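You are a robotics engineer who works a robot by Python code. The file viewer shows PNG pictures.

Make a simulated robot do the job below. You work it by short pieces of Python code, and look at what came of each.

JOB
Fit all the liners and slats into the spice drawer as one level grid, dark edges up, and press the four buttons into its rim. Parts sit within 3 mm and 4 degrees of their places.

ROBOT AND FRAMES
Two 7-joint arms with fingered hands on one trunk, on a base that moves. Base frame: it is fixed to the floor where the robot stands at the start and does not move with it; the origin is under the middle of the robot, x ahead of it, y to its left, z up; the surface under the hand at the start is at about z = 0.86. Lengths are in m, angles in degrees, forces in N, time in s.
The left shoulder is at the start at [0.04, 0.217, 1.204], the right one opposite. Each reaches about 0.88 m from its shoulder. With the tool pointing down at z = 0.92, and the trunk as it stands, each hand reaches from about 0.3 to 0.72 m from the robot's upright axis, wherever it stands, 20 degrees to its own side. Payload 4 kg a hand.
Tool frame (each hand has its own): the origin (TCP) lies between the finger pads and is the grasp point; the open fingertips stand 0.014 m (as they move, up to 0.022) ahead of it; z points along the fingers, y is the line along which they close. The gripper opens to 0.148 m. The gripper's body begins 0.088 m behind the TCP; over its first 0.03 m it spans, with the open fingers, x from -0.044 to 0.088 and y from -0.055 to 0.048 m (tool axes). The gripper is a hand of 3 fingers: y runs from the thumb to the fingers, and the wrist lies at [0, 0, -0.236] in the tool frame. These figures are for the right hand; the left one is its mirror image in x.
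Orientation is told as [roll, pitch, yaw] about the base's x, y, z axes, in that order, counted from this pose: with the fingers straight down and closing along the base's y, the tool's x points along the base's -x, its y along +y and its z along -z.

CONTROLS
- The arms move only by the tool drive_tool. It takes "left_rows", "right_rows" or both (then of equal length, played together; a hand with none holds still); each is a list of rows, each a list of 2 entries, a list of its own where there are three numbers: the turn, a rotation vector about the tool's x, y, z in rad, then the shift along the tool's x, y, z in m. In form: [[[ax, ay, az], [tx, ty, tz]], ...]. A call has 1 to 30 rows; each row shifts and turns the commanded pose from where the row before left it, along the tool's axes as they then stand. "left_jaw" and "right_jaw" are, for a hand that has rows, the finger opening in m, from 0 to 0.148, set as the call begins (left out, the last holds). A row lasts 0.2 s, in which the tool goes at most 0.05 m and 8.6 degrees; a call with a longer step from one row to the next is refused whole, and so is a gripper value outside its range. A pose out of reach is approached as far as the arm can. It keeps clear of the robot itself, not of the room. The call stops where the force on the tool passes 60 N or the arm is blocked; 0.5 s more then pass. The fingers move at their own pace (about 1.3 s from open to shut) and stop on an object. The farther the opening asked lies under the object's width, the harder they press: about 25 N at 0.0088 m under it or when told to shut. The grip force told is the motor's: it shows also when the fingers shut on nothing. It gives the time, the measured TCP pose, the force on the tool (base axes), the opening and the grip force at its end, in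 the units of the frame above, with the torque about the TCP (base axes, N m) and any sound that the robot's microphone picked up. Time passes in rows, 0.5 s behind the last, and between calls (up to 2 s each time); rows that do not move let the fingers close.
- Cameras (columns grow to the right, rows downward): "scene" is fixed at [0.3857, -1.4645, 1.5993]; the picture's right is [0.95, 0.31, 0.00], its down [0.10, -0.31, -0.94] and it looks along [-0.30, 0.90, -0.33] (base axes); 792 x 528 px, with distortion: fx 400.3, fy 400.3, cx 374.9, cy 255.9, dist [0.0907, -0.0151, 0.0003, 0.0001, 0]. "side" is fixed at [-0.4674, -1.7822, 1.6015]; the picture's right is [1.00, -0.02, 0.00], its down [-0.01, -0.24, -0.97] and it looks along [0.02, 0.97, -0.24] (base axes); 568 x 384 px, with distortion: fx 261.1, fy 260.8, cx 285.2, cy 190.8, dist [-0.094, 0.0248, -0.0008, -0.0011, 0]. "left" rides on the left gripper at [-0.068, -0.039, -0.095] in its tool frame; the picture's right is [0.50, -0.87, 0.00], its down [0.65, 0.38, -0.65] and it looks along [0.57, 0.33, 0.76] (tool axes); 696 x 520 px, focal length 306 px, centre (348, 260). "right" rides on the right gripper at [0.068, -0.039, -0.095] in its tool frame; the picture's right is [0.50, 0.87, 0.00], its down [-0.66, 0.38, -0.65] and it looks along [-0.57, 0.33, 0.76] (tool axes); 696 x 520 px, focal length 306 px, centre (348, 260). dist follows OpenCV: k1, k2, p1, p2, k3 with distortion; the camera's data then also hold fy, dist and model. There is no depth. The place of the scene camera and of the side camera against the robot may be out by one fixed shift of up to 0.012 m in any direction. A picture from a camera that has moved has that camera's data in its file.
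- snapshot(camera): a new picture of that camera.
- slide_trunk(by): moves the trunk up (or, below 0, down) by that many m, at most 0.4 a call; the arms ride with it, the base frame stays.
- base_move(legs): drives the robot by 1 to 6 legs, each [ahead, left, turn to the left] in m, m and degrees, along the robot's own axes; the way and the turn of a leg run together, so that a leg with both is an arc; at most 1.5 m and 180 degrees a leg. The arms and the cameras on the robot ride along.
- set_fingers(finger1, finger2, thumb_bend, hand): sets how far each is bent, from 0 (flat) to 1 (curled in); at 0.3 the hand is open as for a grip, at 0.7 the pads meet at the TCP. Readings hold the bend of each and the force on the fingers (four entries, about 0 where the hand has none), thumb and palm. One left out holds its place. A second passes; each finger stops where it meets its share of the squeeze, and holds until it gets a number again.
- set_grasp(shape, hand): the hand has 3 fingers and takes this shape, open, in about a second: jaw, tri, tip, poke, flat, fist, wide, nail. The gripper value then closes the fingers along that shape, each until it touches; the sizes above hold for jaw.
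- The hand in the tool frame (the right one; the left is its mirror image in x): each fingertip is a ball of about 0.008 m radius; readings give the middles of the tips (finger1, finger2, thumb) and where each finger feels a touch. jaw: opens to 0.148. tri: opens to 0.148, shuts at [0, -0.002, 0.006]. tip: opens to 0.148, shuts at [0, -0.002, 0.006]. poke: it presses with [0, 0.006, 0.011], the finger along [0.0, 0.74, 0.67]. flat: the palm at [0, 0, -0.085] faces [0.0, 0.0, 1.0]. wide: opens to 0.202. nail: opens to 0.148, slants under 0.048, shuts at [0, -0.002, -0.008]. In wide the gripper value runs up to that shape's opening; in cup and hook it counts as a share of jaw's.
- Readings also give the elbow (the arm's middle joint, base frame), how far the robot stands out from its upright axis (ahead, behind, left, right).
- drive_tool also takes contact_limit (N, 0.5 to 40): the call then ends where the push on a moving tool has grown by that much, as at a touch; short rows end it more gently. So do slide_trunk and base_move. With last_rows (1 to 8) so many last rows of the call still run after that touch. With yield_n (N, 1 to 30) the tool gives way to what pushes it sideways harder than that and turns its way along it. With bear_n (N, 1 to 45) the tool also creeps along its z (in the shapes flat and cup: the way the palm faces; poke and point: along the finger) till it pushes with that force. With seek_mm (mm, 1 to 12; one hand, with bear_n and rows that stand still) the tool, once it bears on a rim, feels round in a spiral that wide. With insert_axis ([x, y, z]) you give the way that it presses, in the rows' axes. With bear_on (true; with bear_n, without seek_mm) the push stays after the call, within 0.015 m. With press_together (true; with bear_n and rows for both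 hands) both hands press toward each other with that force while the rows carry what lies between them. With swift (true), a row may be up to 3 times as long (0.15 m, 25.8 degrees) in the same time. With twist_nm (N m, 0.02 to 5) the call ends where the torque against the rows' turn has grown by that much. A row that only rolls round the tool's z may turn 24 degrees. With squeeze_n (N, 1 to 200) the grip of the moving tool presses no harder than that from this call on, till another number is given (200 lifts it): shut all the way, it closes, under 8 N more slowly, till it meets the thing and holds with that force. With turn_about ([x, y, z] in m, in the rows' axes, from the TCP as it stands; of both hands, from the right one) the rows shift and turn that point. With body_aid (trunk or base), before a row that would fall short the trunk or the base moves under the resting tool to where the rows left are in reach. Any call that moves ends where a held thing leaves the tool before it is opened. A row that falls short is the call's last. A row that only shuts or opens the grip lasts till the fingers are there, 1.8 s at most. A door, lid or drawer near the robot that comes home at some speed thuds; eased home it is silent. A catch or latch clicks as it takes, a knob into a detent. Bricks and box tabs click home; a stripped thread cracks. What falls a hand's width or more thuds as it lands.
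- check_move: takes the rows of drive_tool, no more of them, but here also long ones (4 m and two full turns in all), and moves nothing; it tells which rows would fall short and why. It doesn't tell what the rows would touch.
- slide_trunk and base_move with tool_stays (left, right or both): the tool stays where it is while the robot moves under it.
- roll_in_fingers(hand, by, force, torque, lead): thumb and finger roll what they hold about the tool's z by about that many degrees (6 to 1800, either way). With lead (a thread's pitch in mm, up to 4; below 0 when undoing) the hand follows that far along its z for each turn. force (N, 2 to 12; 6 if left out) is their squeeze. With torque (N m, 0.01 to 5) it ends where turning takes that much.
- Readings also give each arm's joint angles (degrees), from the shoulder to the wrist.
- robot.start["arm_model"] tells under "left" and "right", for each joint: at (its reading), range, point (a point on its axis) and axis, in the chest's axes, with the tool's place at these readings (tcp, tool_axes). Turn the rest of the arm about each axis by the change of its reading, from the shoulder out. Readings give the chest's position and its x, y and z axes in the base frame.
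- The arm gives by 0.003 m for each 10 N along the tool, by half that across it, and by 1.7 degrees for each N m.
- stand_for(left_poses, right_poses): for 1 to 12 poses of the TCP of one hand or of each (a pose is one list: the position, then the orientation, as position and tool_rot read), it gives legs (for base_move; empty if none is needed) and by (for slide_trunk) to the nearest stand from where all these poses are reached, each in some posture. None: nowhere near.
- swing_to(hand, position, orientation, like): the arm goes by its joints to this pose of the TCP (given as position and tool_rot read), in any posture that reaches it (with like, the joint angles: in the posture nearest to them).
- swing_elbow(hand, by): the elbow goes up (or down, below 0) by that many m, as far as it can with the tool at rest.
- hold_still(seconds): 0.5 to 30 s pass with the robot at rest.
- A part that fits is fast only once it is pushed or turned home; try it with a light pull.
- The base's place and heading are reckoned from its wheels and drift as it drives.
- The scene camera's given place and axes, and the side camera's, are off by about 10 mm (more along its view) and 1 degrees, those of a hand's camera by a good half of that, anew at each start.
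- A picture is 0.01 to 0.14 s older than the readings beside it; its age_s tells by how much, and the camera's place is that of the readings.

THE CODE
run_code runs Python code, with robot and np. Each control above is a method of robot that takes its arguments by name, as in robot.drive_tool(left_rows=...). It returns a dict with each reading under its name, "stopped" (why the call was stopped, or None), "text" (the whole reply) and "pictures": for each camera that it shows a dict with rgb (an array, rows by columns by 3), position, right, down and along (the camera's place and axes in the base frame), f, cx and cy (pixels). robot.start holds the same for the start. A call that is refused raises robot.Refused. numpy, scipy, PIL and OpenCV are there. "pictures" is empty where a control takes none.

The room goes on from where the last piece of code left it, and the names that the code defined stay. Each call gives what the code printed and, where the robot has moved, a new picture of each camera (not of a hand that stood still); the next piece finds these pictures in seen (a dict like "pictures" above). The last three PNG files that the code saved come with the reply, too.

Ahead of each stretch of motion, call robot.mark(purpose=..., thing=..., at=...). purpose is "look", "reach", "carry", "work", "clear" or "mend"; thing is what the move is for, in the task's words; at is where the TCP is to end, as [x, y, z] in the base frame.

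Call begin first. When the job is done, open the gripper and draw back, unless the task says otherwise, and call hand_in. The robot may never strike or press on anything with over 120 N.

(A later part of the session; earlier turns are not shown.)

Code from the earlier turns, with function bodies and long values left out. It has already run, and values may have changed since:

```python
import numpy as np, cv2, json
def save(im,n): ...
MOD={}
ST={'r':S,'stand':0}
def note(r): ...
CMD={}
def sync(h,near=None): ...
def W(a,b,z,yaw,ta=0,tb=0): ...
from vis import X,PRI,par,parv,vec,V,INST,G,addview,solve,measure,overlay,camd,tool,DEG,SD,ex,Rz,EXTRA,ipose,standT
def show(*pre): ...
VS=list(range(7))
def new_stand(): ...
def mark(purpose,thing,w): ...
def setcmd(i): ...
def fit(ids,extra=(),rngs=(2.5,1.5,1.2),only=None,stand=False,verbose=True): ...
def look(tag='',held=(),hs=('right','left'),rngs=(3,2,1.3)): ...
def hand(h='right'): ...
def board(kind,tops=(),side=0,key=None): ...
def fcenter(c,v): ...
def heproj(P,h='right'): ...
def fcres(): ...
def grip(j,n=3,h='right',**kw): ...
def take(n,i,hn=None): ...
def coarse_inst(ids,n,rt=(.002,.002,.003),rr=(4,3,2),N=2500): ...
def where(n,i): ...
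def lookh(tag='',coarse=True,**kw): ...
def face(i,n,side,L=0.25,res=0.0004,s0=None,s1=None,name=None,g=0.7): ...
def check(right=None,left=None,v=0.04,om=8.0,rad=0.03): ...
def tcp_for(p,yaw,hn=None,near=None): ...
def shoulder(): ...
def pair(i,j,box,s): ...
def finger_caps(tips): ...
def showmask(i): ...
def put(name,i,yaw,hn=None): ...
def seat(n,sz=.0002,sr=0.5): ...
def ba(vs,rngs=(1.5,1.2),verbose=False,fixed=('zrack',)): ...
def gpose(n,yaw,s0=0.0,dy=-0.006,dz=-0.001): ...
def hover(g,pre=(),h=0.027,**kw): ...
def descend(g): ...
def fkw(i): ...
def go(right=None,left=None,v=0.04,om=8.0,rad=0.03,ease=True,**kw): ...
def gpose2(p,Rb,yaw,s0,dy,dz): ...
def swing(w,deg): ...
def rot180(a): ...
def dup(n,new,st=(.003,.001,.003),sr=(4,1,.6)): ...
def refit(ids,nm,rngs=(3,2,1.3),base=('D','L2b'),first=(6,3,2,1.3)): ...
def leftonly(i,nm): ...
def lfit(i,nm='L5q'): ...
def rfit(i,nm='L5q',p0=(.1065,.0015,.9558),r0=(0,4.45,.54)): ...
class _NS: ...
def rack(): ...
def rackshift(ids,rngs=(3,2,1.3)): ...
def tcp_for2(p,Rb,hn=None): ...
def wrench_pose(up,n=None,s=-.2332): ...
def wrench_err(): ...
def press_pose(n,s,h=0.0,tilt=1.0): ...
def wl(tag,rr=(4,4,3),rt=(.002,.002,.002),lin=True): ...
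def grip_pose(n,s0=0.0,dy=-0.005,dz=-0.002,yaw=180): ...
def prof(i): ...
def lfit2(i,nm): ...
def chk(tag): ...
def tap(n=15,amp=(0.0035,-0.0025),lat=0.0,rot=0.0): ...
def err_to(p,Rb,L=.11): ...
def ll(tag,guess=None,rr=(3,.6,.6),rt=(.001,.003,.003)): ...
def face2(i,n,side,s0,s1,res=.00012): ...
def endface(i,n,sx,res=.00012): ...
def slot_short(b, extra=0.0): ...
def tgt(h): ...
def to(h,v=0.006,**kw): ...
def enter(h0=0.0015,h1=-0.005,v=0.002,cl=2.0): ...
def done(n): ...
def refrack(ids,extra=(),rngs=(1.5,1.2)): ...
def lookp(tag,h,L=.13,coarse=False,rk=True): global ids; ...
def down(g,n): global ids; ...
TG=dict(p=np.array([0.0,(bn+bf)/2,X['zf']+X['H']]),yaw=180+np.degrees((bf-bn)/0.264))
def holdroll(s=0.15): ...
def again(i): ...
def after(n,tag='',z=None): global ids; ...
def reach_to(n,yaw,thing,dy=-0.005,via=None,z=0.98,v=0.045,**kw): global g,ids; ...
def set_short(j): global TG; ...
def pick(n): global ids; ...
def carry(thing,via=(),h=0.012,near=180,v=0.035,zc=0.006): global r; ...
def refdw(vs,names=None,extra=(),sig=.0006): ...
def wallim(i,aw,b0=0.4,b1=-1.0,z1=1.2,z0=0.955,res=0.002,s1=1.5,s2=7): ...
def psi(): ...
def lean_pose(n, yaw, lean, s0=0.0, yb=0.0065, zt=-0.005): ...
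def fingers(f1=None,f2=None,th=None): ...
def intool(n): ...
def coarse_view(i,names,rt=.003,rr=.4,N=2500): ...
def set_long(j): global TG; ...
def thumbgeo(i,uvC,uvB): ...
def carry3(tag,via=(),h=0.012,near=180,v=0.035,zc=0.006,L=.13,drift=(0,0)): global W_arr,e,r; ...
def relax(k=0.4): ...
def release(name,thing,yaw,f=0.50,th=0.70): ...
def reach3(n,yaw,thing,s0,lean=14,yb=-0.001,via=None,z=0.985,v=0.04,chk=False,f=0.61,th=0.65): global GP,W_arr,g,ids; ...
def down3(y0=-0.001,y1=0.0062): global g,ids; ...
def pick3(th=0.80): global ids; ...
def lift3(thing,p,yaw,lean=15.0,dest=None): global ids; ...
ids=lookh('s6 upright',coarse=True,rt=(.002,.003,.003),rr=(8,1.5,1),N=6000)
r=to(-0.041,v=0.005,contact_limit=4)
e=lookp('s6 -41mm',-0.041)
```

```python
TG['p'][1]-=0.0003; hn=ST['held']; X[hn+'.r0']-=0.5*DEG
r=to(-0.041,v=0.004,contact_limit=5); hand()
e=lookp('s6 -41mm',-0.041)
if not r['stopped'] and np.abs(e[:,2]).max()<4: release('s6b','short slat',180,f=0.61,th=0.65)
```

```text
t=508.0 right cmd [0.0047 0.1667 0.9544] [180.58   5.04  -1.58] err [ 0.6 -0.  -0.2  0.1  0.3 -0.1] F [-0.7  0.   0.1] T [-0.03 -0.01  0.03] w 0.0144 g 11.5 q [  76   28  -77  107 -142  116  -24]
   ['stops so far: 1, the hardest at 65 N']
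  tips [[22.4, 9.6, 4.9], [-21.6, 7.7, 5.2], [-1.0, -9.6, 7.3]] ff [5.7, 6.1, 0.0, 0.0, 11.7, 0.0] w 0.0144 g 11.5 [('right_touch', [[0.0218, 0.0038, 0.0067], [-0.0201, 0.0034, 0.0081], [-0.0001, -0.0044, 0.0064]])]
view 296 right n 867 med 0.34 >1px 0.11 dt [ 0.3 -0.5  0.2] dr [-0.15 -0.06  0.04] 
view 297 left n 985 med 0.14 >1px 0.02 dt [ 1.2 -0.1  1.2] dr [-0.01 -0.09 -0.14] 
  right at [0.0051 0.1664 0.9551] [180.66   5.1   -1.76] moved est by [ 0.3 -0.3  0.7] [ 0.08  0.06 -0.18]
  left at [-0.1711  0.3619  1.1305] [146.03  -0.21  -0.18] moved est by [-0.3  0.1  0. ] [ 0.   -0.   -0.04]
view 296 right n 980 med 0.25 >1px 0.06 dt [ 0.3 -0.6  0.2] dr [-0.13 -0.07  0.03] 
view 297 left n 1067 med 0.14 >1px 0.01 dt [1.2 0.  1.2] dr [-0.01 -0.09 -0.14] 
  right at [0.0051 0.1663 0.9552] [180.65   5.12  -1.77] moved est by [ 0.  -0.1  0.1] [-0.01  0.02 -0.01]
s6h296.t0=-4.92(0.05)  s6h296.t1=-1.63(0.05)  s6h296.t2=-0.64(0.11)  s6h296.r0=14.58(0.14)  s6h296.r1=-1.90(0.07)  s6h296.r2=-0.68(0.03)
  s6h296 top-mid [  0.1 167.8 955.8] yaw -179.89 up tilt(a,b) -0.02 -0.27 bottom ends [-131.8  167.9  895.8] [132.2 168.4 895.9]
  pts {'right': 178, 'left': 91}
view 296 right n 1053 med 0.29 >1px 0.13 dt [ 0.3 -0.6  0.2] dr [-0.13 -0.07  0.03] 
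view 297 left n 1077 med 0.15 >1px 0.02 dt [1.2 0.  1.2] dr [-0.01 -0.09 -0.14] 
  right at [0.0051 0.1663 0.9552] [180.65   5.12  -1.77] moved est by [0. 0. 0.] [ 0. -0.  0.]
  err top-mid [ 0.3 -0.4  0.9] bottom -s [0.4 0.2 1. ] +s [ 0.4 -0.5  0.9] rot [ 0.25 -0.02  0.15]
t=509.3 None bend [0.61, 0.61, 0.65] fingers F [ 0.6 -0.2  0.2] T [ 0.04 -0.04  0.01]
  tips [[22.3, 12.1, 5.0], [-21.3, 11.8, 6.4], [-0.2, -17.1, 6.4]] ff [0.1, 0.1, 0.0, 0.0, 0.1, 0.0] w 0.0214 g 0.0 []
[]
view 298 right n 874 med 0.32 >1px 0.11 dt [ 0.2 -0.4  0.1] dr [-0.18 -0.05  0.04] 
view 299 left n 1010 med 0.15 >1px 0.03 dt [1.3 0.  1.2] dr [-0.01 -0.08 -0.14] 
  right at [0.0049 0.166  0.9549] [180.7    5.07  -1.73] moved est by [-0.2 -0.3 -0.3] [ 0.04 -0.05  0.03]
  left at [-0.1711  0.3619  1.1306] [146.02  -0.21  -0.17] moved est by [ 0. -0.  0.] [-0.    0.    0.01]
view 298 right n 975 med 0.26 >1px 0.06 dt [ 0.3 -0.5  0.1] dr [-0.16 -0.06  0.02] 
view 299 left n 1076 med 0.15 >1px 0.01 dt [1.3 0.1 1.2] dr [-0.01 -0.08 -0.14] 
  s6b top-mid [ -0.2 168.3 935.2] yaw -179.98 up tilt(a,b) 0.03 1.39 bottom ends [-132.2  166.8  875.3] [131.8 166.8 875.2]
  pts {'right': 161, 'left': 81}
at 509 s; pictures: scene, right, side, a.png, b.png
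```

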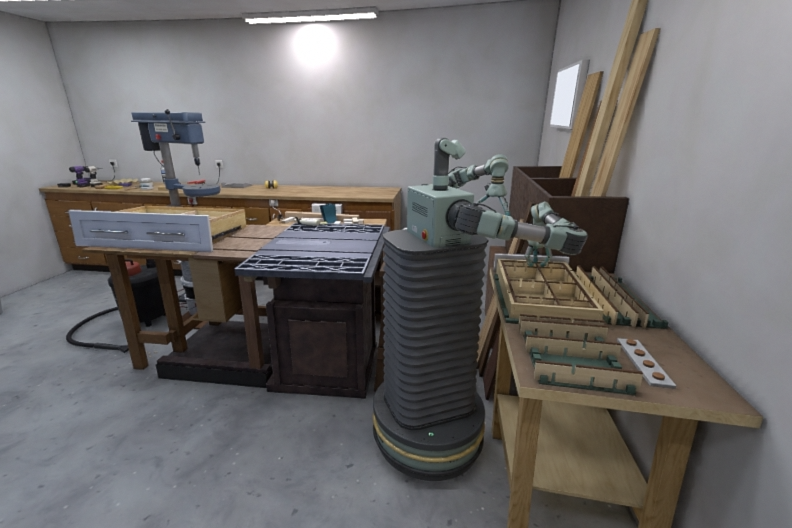

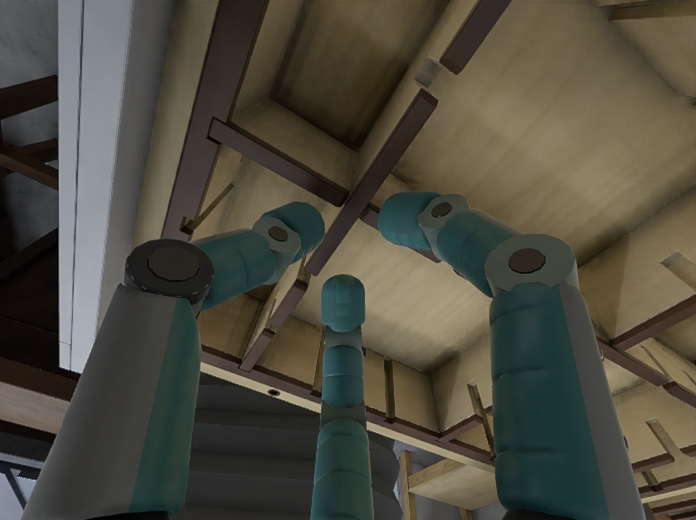

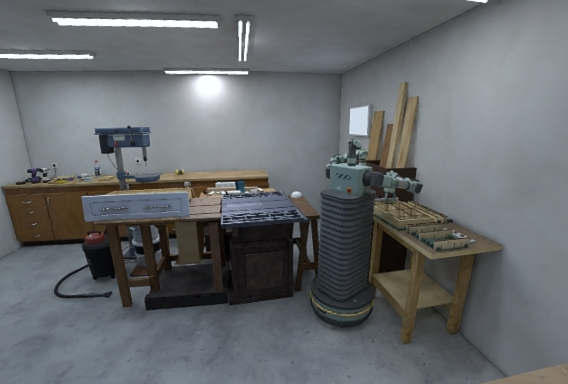

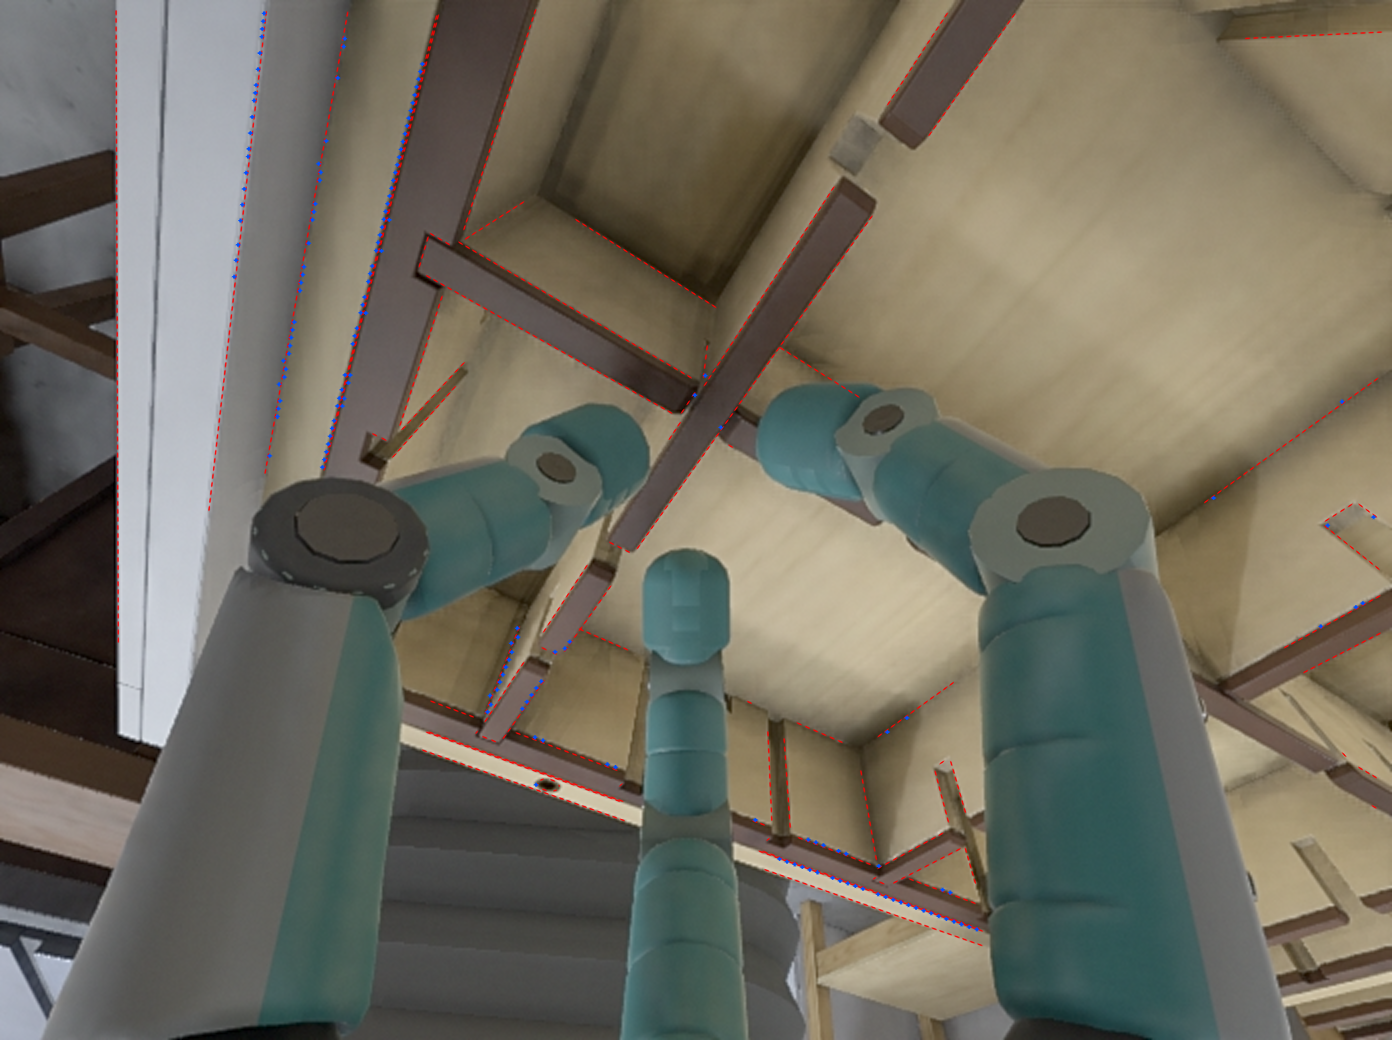

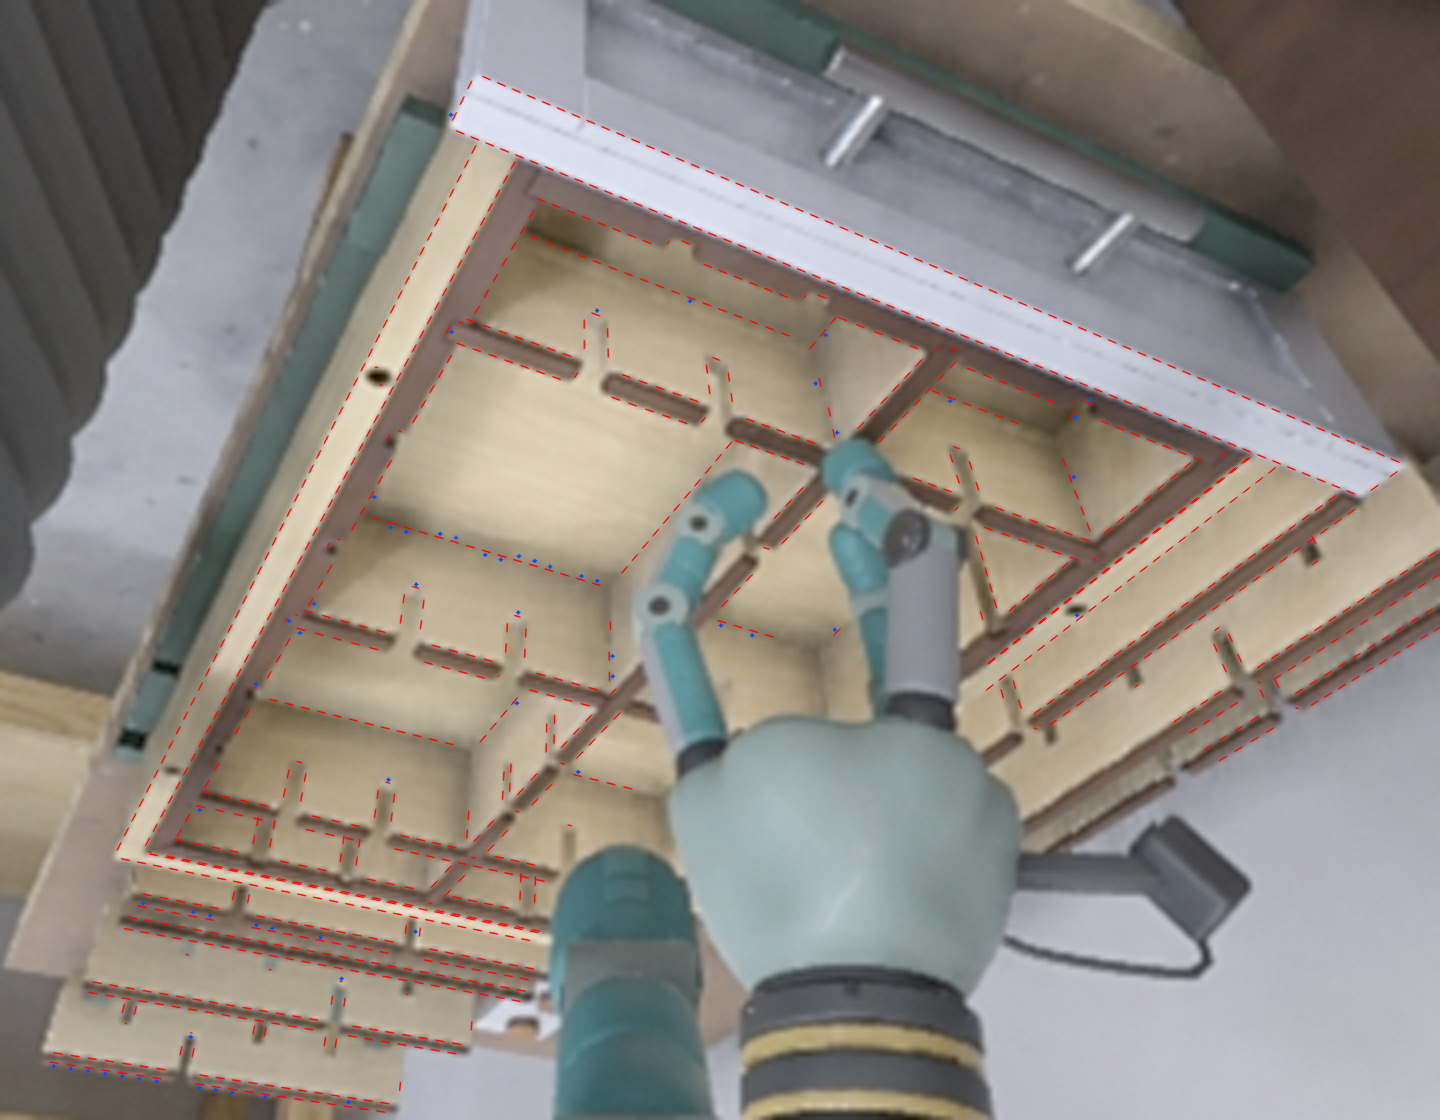

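```python
X['s6b.r0']=0; done('s6b')
g=lean_pose('L4',270,5,s0=-0.008,yb=0.0,zt=-0.0025); print(g,shoulder())
c=CMD['right']
P=[W(c[0],c[1],0.985,182),W(0.2,0.02,0.985,260,0,-4),g+[0,0,0.03,0,0,0],g,g+[0,0,0.082,0,0,0],W(-0.05,-0.008,1.012,270,0,-5),W(-0.086,-0.008,1.005,270,0,-5),W(-0.086,-0.008,0.952,270,0,-5)]
r=check(right=P)
r=check(right=P[:-1])
print(MOD['right']['rg'])
```

```text
view 298 right n 980 med 0.27 >1px 0.07 dt [ 0.2 -0.5  0.1] dr [-0.16 -0.06  0.02] 
view 299 left n 1075 med 0.15 >1px 0.01 dt [1.3 0.1 1.2] dr [-0.01 -0.08 -0.14] 
  s6b top-mid [ -0.1 168.3 935.4] yaw -179.97 up tilt(a,b) -0.00 1.32 bottom ends [-132.1  166.9  875.4] [131.9 167.  875.4]
[  0.2942  -0.0075   0.9265 270.      -0.      -5.    ] [-0.3142 -0.1621  1.2248]
right hand would fall short: row 26 (row 26: joint 4 at its end (1 is at the shoulder); short by 0.014 m and 0.0 degrees; the last pose is in reach with the trunk moved by 0.05 m; with body_aid the robot looks for a place from which the rows are in reach)
right hand would fall short: row 26 (row 26: joint 4 at its end (1 is at the shoulder); short by 0.015 m and 0.0 degrees; the last pose is in reach with the trunk moved by -0.1 m; with body_aid the robot looks for a place from which the rows are in reach)
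[[ -66.  170.]
 [ -23.  147.]
 [-147.  147.]
 [   2.  144.]
 [-164.  164.]
 [-164.  164.]
 [-172.  172.]]
at 509 s; pictures: scene, side
```

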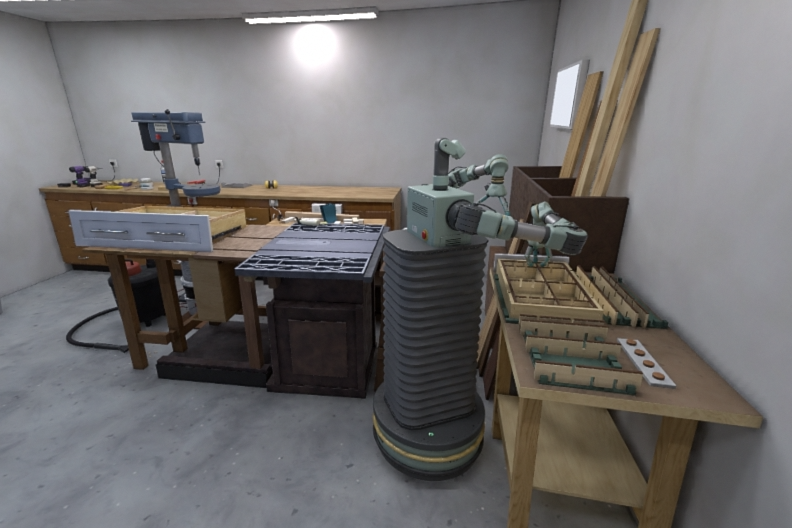

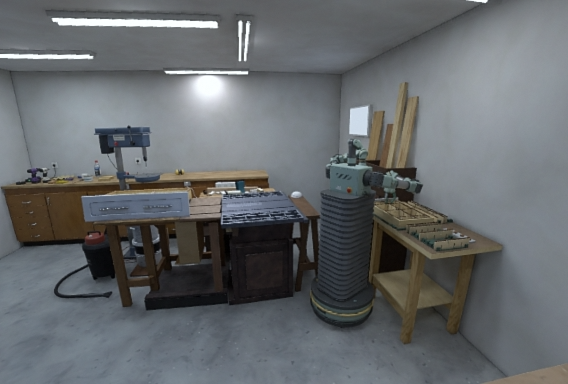

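```python
import inspect
print(psi(),shoulder())
for n in ('L4','L3','L1','r9','r8','r5','r1'): where(n,VS[-1])
show('ga'); show('gb')
save(overlay(ids[0]),'a.png'); save(overlay(ids[1]),'b.png')
print(ST['r']['text'])
```

```text
29.485575831279007 [-0.3142 -0.1621  1.2248]
  L4 top-mid [294.    0.5 929. ] yaw 89.94 up tilt(a,b) -0.15 0.00 bottom ends [ 293.9 -231.5  869. ] [294.4 232.5 869. ]
  L3 top-mid [262.9   0.5 929.1] yaw -90.04 up tilt(a,b) -0.23 0.01 bottom ends [ 263.  -231.5  869.1] [263.4 232.5 869. ]
  L1 top-mid [200.9   0.7 929.1] yaw 89.95 up tilt(a,b) -0.26 0.01 bottom ends [ 200.9 -231.3  869.1] [201.3 232.7 869.1]
  r9 top-mid [   0.6 -319.   929.2] yaw 0.08 up tilt(a,b) 0.01 -0.11 bottom ends [-131.4 -319.   869.2] [ 132.6 -318.7  869.1]
  r8 top-mid [   0.2 -354.7  928.9] yaw 179.98 up tilt(a,b) -0.01 -0.10 bottom ends [-131.8 -354.6  868.9] [ 132.2 -354.6  868.9]
  r5 top-mid [   0.2 -463.1  929. ] yaw 0.01 up tilt(a,b) 0.00 -0.10 bottom ends [-131.8 -463.   869. ] [ 132.2 -463.   869. ]
  r1 top-mid [   0.3 -607.5  929. ] yaw 179.97 up tilt(a,b) 0.01 0.82 bottom ends [-131.8 -608.3  869. ] [ 132.2 -608.4  869. ]
ga0=-72.00(0.12)  ga1=-16.00(0.10)  ga2=34.00(0.13)  ga3=82.00(0.15)
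gb0=-175.79(0.13)  gb1=-119.87(0.09)  gb2=-67.94(0.07)  gb3=-7.99(0.06)  gb4=46.02(0.06)  gb5=111.94(0.09)  gb6=167.81(0.12)
time_s: 509.3
left_position: [0.3016, 0.5697, 1.131]
left_tool_rot: [0.1, 0.2, 153.2]
left_force: [0.5, -0.2, 0.3]
left_mean force: [0.0, 0.22, -0.14]
left_torque: [-0.01, -0.01, 0.01]
left_grip_width: 0.2013
left_gripper_force: 0.1
left_shape: wide
left_bend: [0.05, 0.05, 0.0]
left_finger forces: [0.0, 0.0, 0.0, 0.0, 0.0, 0.0]
left_fingertips: [[-0.0953, 0.0555, -0.0126], [0.0953, 0.0551, -0.0124], [-0.0001, -0.1092, -0.0143]]
left_joint angles: [97.8, 38.9, -72.1, 114.4, -126.7, 137.4, 53.5]
left_elbow: [0.0805, 0.7221, 1.2776]
right_position: [0.5011, 0.3973, 0.9547]
right_tool_rot: [-5.3, 1.8, -172.1]
right_force: [0.6, -0.1, 0.2]
right_mean force: [0.03, 0.0, -0.2]
right_torque: [0.04, -0.03, 0.01]
right_grip_width: 0.0214
right_gripper_force: 0.0
right_shape: fingers
right_bend: [0.61, 0.61, 0.65]
right_finger forces: [0.1, 0.1, 0.0, 0.0, 0.1, 0.0]
right_fingertips: [[0.0223, 0.0121, 0.005], [-0.0213, 0.0118, 0.0064], [-0.0002, -0.0171, 0.0064]]
right_joint angles: [76.1, 28.3, -77.1, 107.5, -142.3, 116.4, -23.6]
right_elbow: [0.5744, 0.1062, 1.1552]
trunk travel left (down, up): [-0.397, 0.109]
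robot x, y, heading: [0.067, 0.1794, 36.8]
stands out: [0.581, 0.276, 0.495, 0.43]
chest position: [0.068, 0.1838, 1.2254]
chest axes: [[0.8011, 0.5985, -0.0047], [-0.5985, 0.8011, -0.0003], [0.0036, 0.0031, 1.0]]
stops so far: 1, the hardest at 65 N
at 509 s; pictures: a.png, b.png
```

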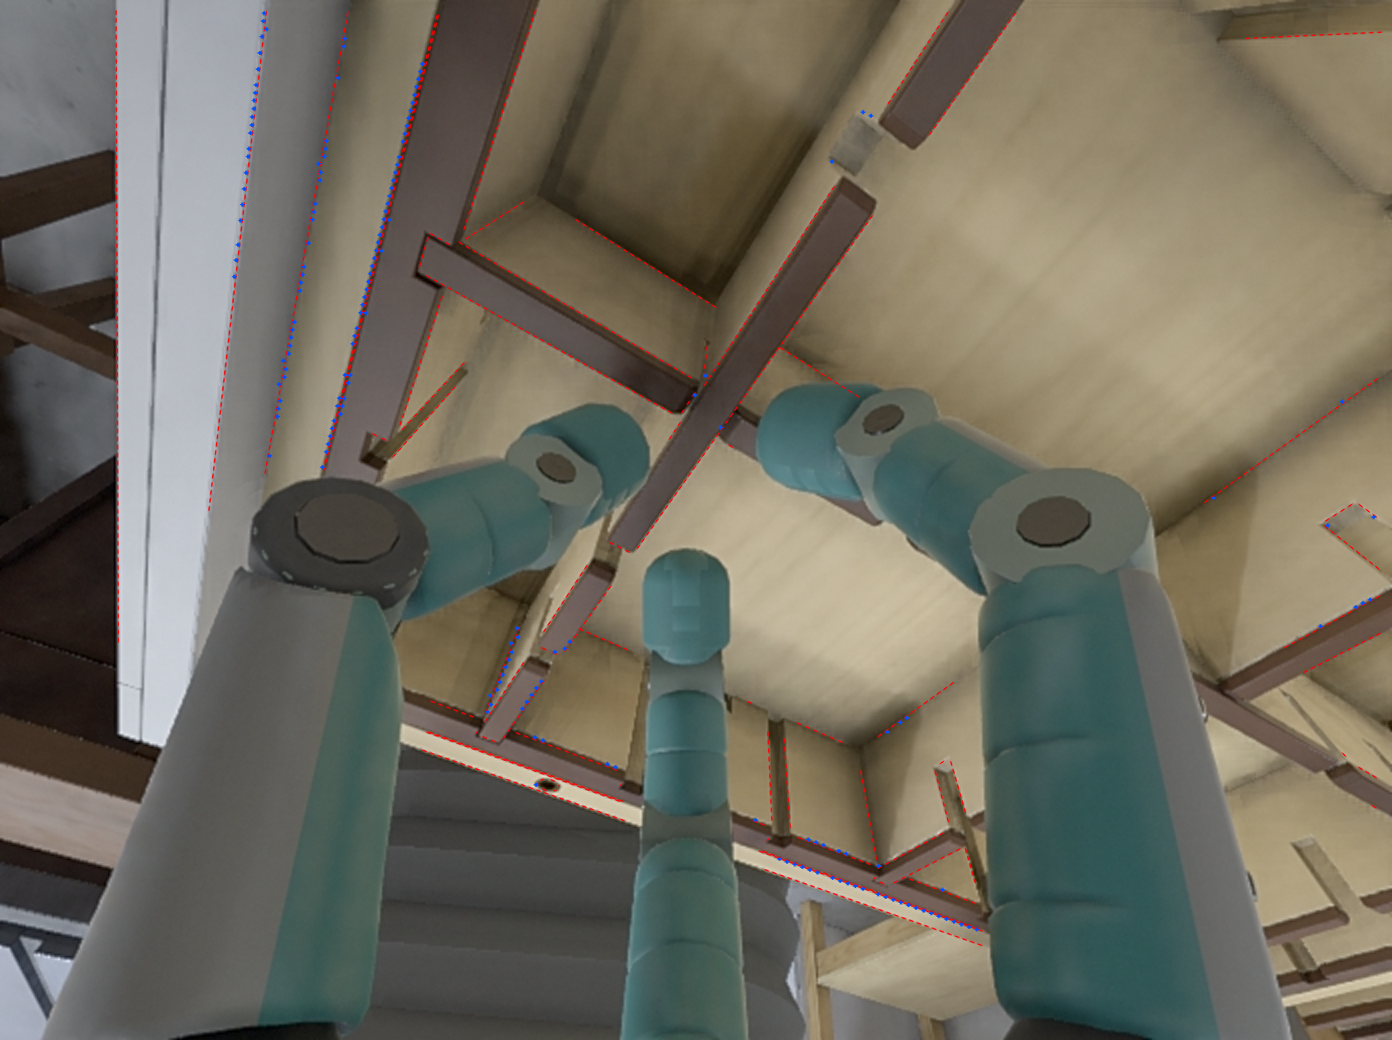

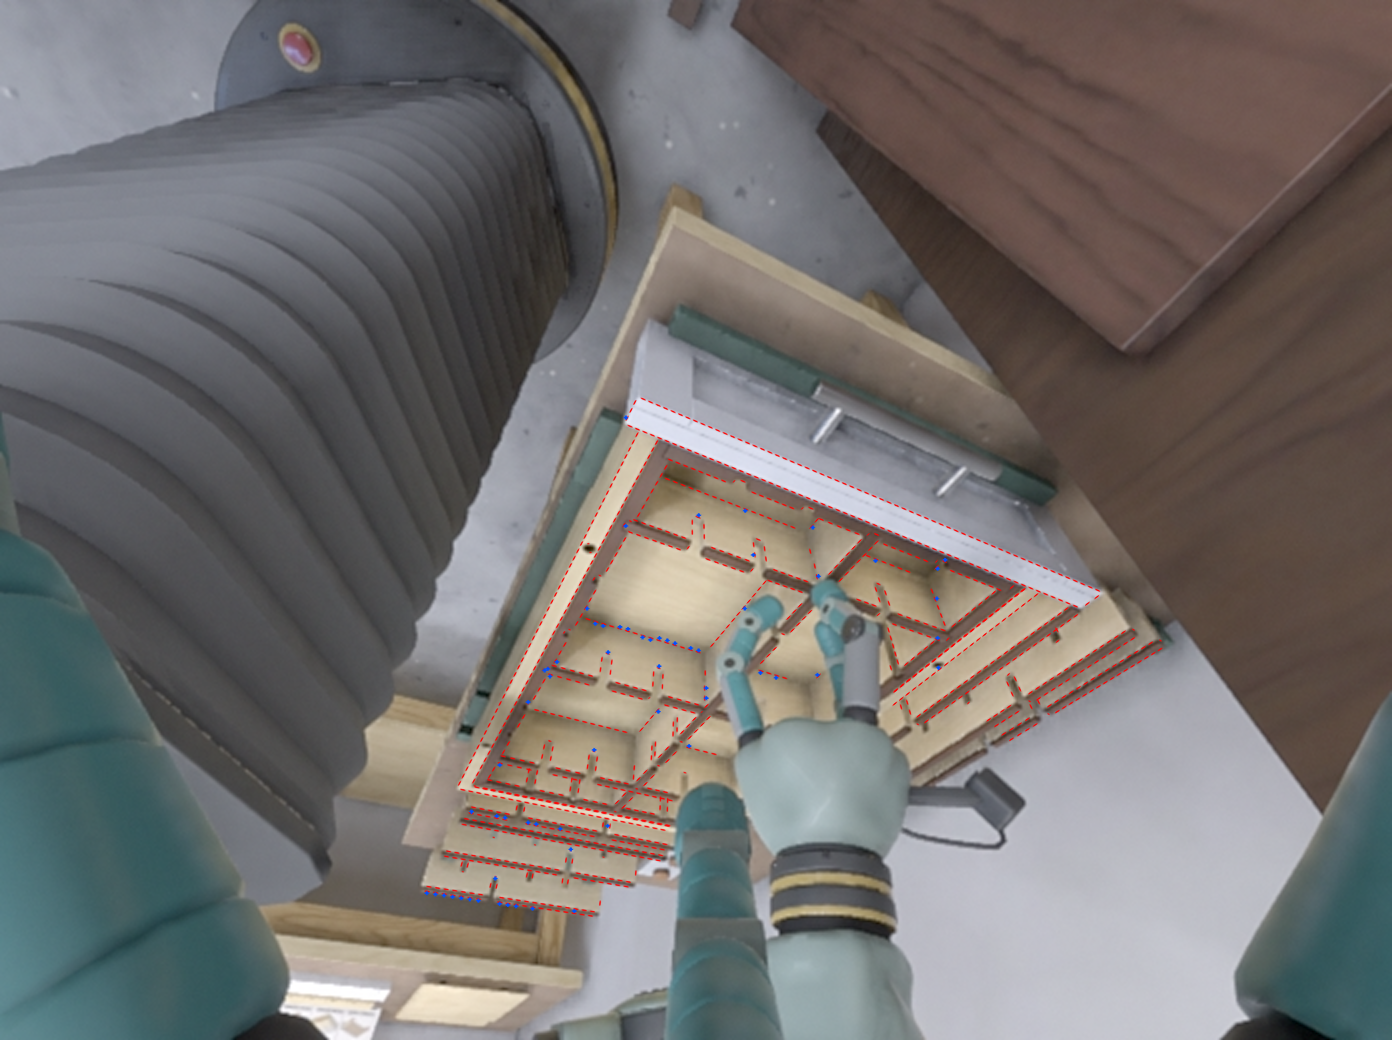

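```python
g=lean_pose('L4',270,5,s0=-.008,yb=.003,zt=-.0025); print(g)
def sh(w,db,da=0): w=np.array(w,float).copy(); w[1]+=db; w[0]+=da; return w
u=CMD['right'].copy(); u[2]=0.98
for db in (0.04,0.055):
    print('=== shift',db)
    a=g.copy(); a[2]=.975; hi=g.copy(); hi[2]=1.02
    for ln in (5,9):
        pl=lean_pose('L4',270,ln,s0=-.008,yb=.006,zt=-.0025); pl[0]+=-.082-.294; pl[2]=1.012; p2=pl.copy(); p2[2]=.95
        r=check(right=[u,sh(a,db),sh(g,db),sh(hi,db),sh(pl,db),sh(p2,db)],v=.06,rad=0.001)
```

```text
[  0.2912  -0.0075   0.9263 270.      -0.      -5.    ]
=== shift 0.04
every row is in reach
every row is in reach
=== shift 0.055
every row is in reach
every row is in reach
at 509 s; pictures: scene, side
```

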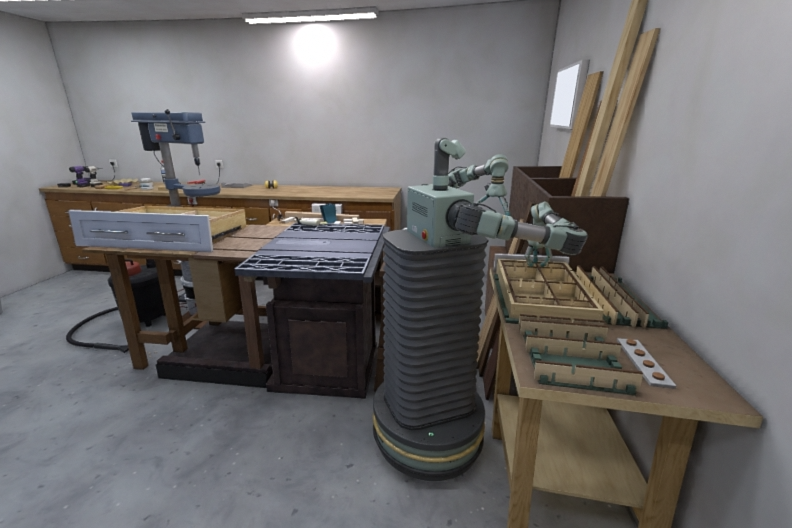

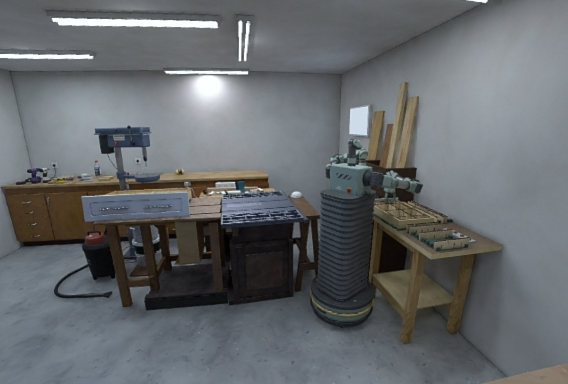

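```python
u=CMD['right'].copy(); u[2]=0.985; u[4:]=0; u[3]=190
mark('clear','short slat',u[:3]); r=go(right=[u],v=0.02,om=8)
mark('reach','long slat',g[:3])
p=np.radians(psi()); d=np.array([0,-.045])
leg=[float(d[0]*np.cos(p)+d[1]*np.sin(p)),float(-d[0]*np.sin(p)+d[1]*np.cos(p)),0.0]; print(leg)
r=note(robot.base_move(legs=[leg],tool_stays='left')); print(r['stopped'],r['robot x, y, heading'])
new_stand(); sync('right'); sync('left'); ids=look('after shift'); print(psi(),shoulder())
save(overlay(ids[0]),'a.png'); save(overlay(ids[1]),'b.png')
```

```text
t=510.6 right cmd [0.0049 0.166  0.985 ] [190.   0.   0.] err [-2.  -0.3 -1.  -0.2  0.3 -0.1] F [ 0.1  0.3 -0.5] T [-0.01 -0.03 -0.03] w 0.0213 g 0.1 q [  83   26  -81  103 -136  120  -35]
   ['stops so far: 1, the hardest at 65 N']
[-0.022149200291915278, -0.03917158314937782, 0.0]
None [0.0686, 0.1338, 36.5]
coarse stand [1. 0. 0.] 0.0 0.7372296410696435
view 300 right n 1301 med 0.29 >1px 0.06 dt [-0.8  0.4  0.1] dr [-0.06 -0.08  0.04] 
view 301 left n 1267 med 0.14 >1px 0.03 dt [ 0.8 -0.4  0.3] dr [ 0.03  0.04 -0.03] 
  right at [0.0057 0.1204 0.9846] [189.66   0.29  -0.09] moved est by [-0.9 -0.6  0.8] [-0.06 -0.03  0.02]
  left at [-0.1694  0.3615  1.1301] [145.97  -0.22  -0.2 ] moved est by [ 2.  -0.1 -0.6] [ 0.15 -0.02 -0.12]
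29.375438460352658 [-0.3117 -0.2067  1.2251]
at 513 s; pictures: scene, right, side, a.png, b.png
```

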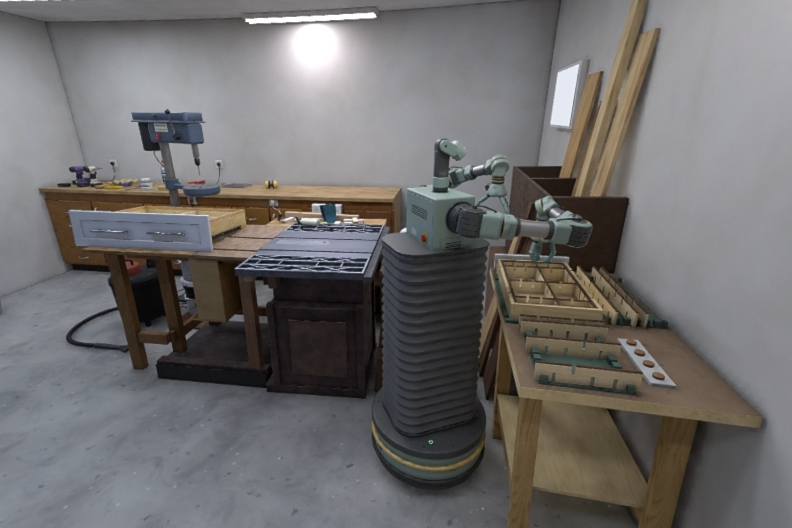

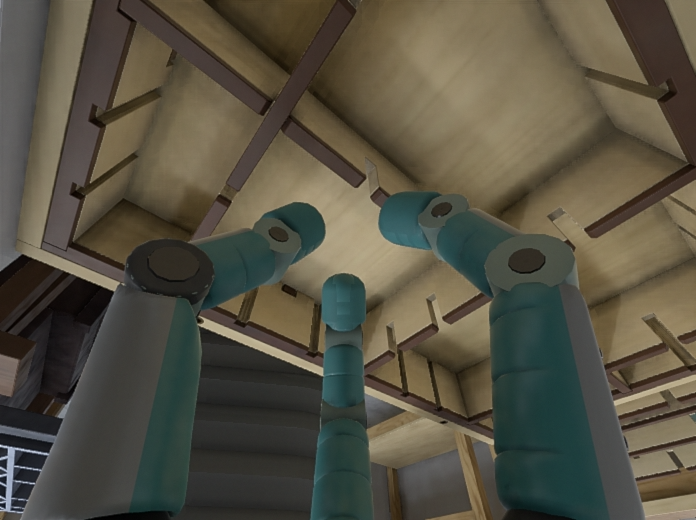

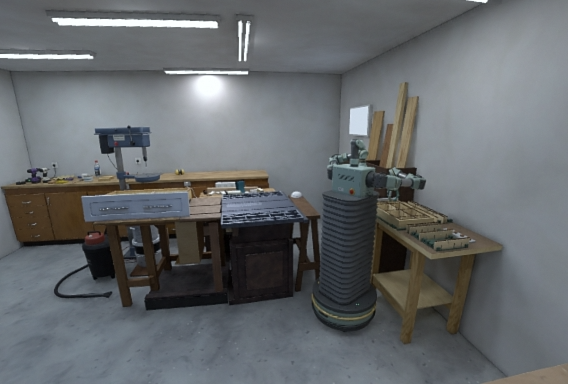

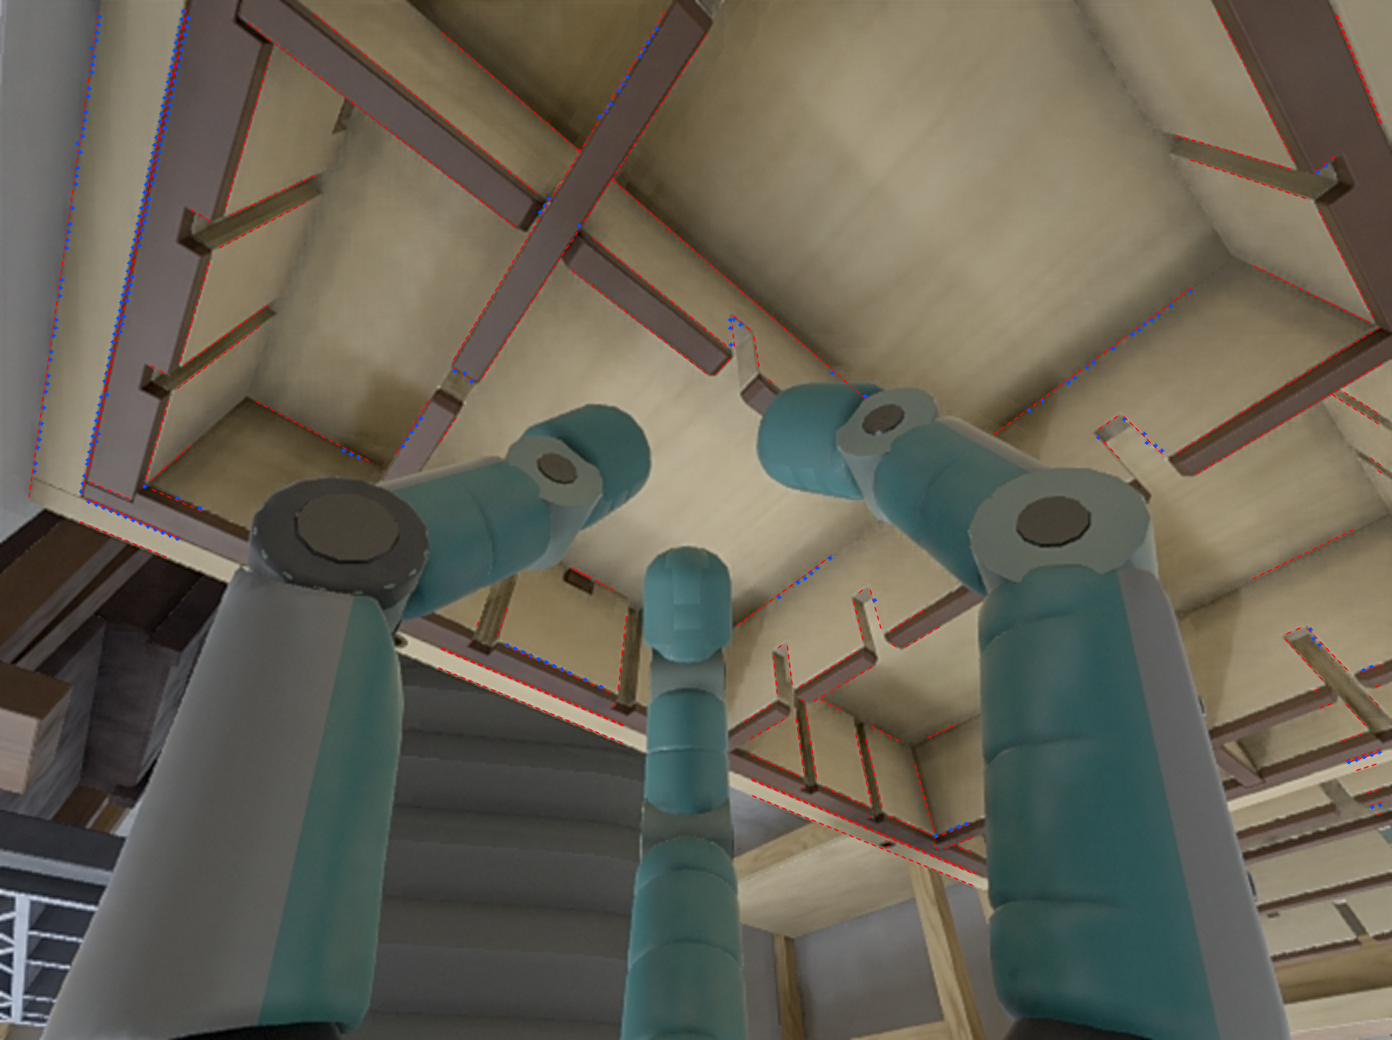

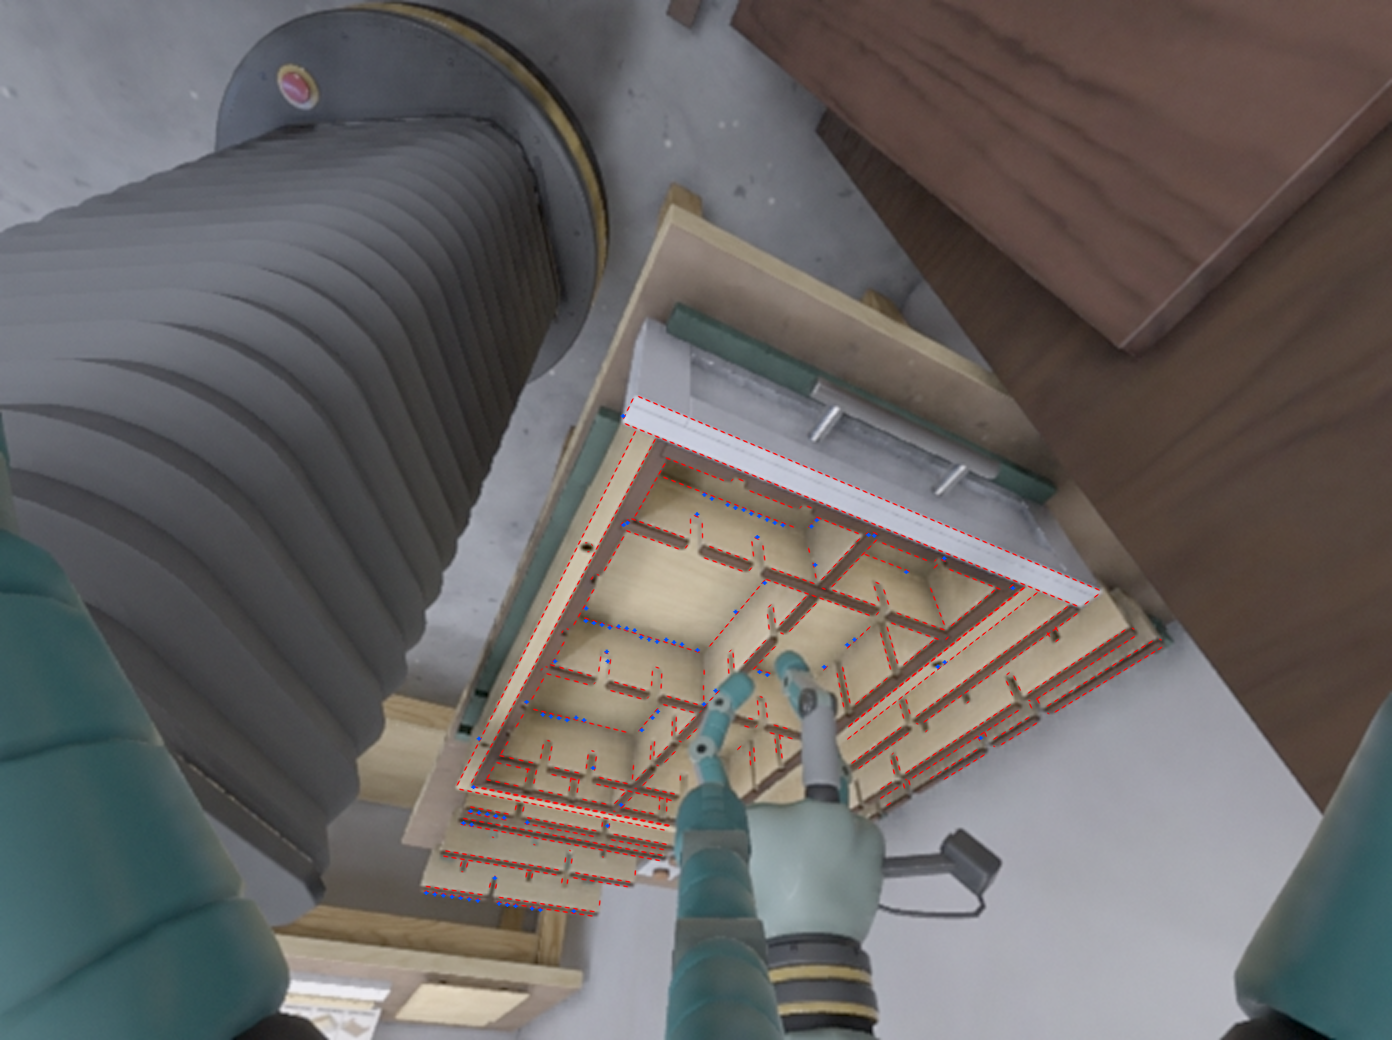

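```python
def reach3(n,yaw,thing,s0,lean=14,yb=-.001,via=None,z=0.985,v=0.04,chk=False,f=.61,th=.65,up=0.012):
    global g,ids,GP,W_arr
    GP=dict(n=n,yaw=yaw,lean=lean,s0=s0)
    g=lean_pose(n,yaw,lean,s0=s0,yb=yb,zt=-0.0025); c=CMD['right'].copy(); hv=g.copy(); hv[2]+=0.027
    u=c.copy(); u[2]=max(z,c[2]+up); a=g.copy(); a[2]=z-0.008
    P=([u] if u[2]-c[2]>0.003 else [])+list(via or [])+[a,hv]
    r=check(right=P+[g])
    if chk or 'every row is in reach' not in r['text']: return False
    mark('reach',thing,g[:3])
    r=go(right=P,v=v,om=8,rad=0.015); W_arr=hv
    b=ST['r']['right_bend']
    if ST['r']['right_shape']!='fingers' or abs(b[0]-f)>.015 or abs(b[2]-th)>.015: fingers(f,f,th)
    ids=look(n+' hover'); refrack(ids); where(n,ids[0]); intool(n); return True
ok=reach3('L4',270,'long slat',-.008,lean=5,up=0,v=.035)
save(overlay(ids[0]),'a.png'); save(overlay(ids[1],(300,240,620,460),4),'b.png')
```

```text
every row is in reach
t=516.6 right cmd [ 0.2952 -0.0075  0.9536] [270.  -0.  -5.] err [ 1.3  1.3 -0.2 -0.3  0.1  0.2] F [-0.7  0.2  0.1] T [ 0.01 -0.02  0.02] w 0.0213 g 0.1 q [  90   30  -98   45 -117   97 -165]
   ['stops so far: 1, the hardest at 65 N']
view 302 right n 541 med 0.16 >1px 0.03 dt [-0.4 -0.5  1. ] dr [ 0.09 -0.23 -0.06] 
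view 303 left n 1440 med 0.14 >1px 0.03 dt [ 0.9 -0.3 -0.6] dr [-0.    0.03 -0.07] 
  right at [ 0.2968 -0.0073  0.9529] [269.74   0.06  -5.06] moved est by [ 1.6  0.2 -0.7] [-0.26  0.06 -0.06]
  left at [-0.1692  0.3608  1.1303] [145.98  -0.19  -0.18] moved est by [ 0.2 -0.7  0.2] [0.01 0.03 0.02]
view 302 right n 531 med 0.17 >1px 0.02 dt [-0.  -0.5  0.5] dr [ 0.05 -0.02 -0.04] 
view 303 left n 1416 med 0.14 >1px 0.01 dt [ 0.8 -0.3 -0.6] dr [-0.    0.02 -0.06] 
  right at [ 0.2972 -0.0073  0.9525] [269.76   0.02  -4.85] moved est by [ 0.4  0.  -0.5] [ 0.02 -0.04  0.21]
  L4 top-mid [294.2   0.6 929. ] yaw 90.00 up tilt(a,b) 0.02 -0.03 bottom ends [ 294.1 -231.4  868.9] [294.2 232.6 869.2]
board in tool [ 7.8 -5.1 23.1] tips in board frame [[14.4, -15.6, 19.5], [-28.6, -14.8, 18.8], [-8.0, 13.4, 15.6]]
at 517 s; pictures: scene, right, side, a.png, b.png
```

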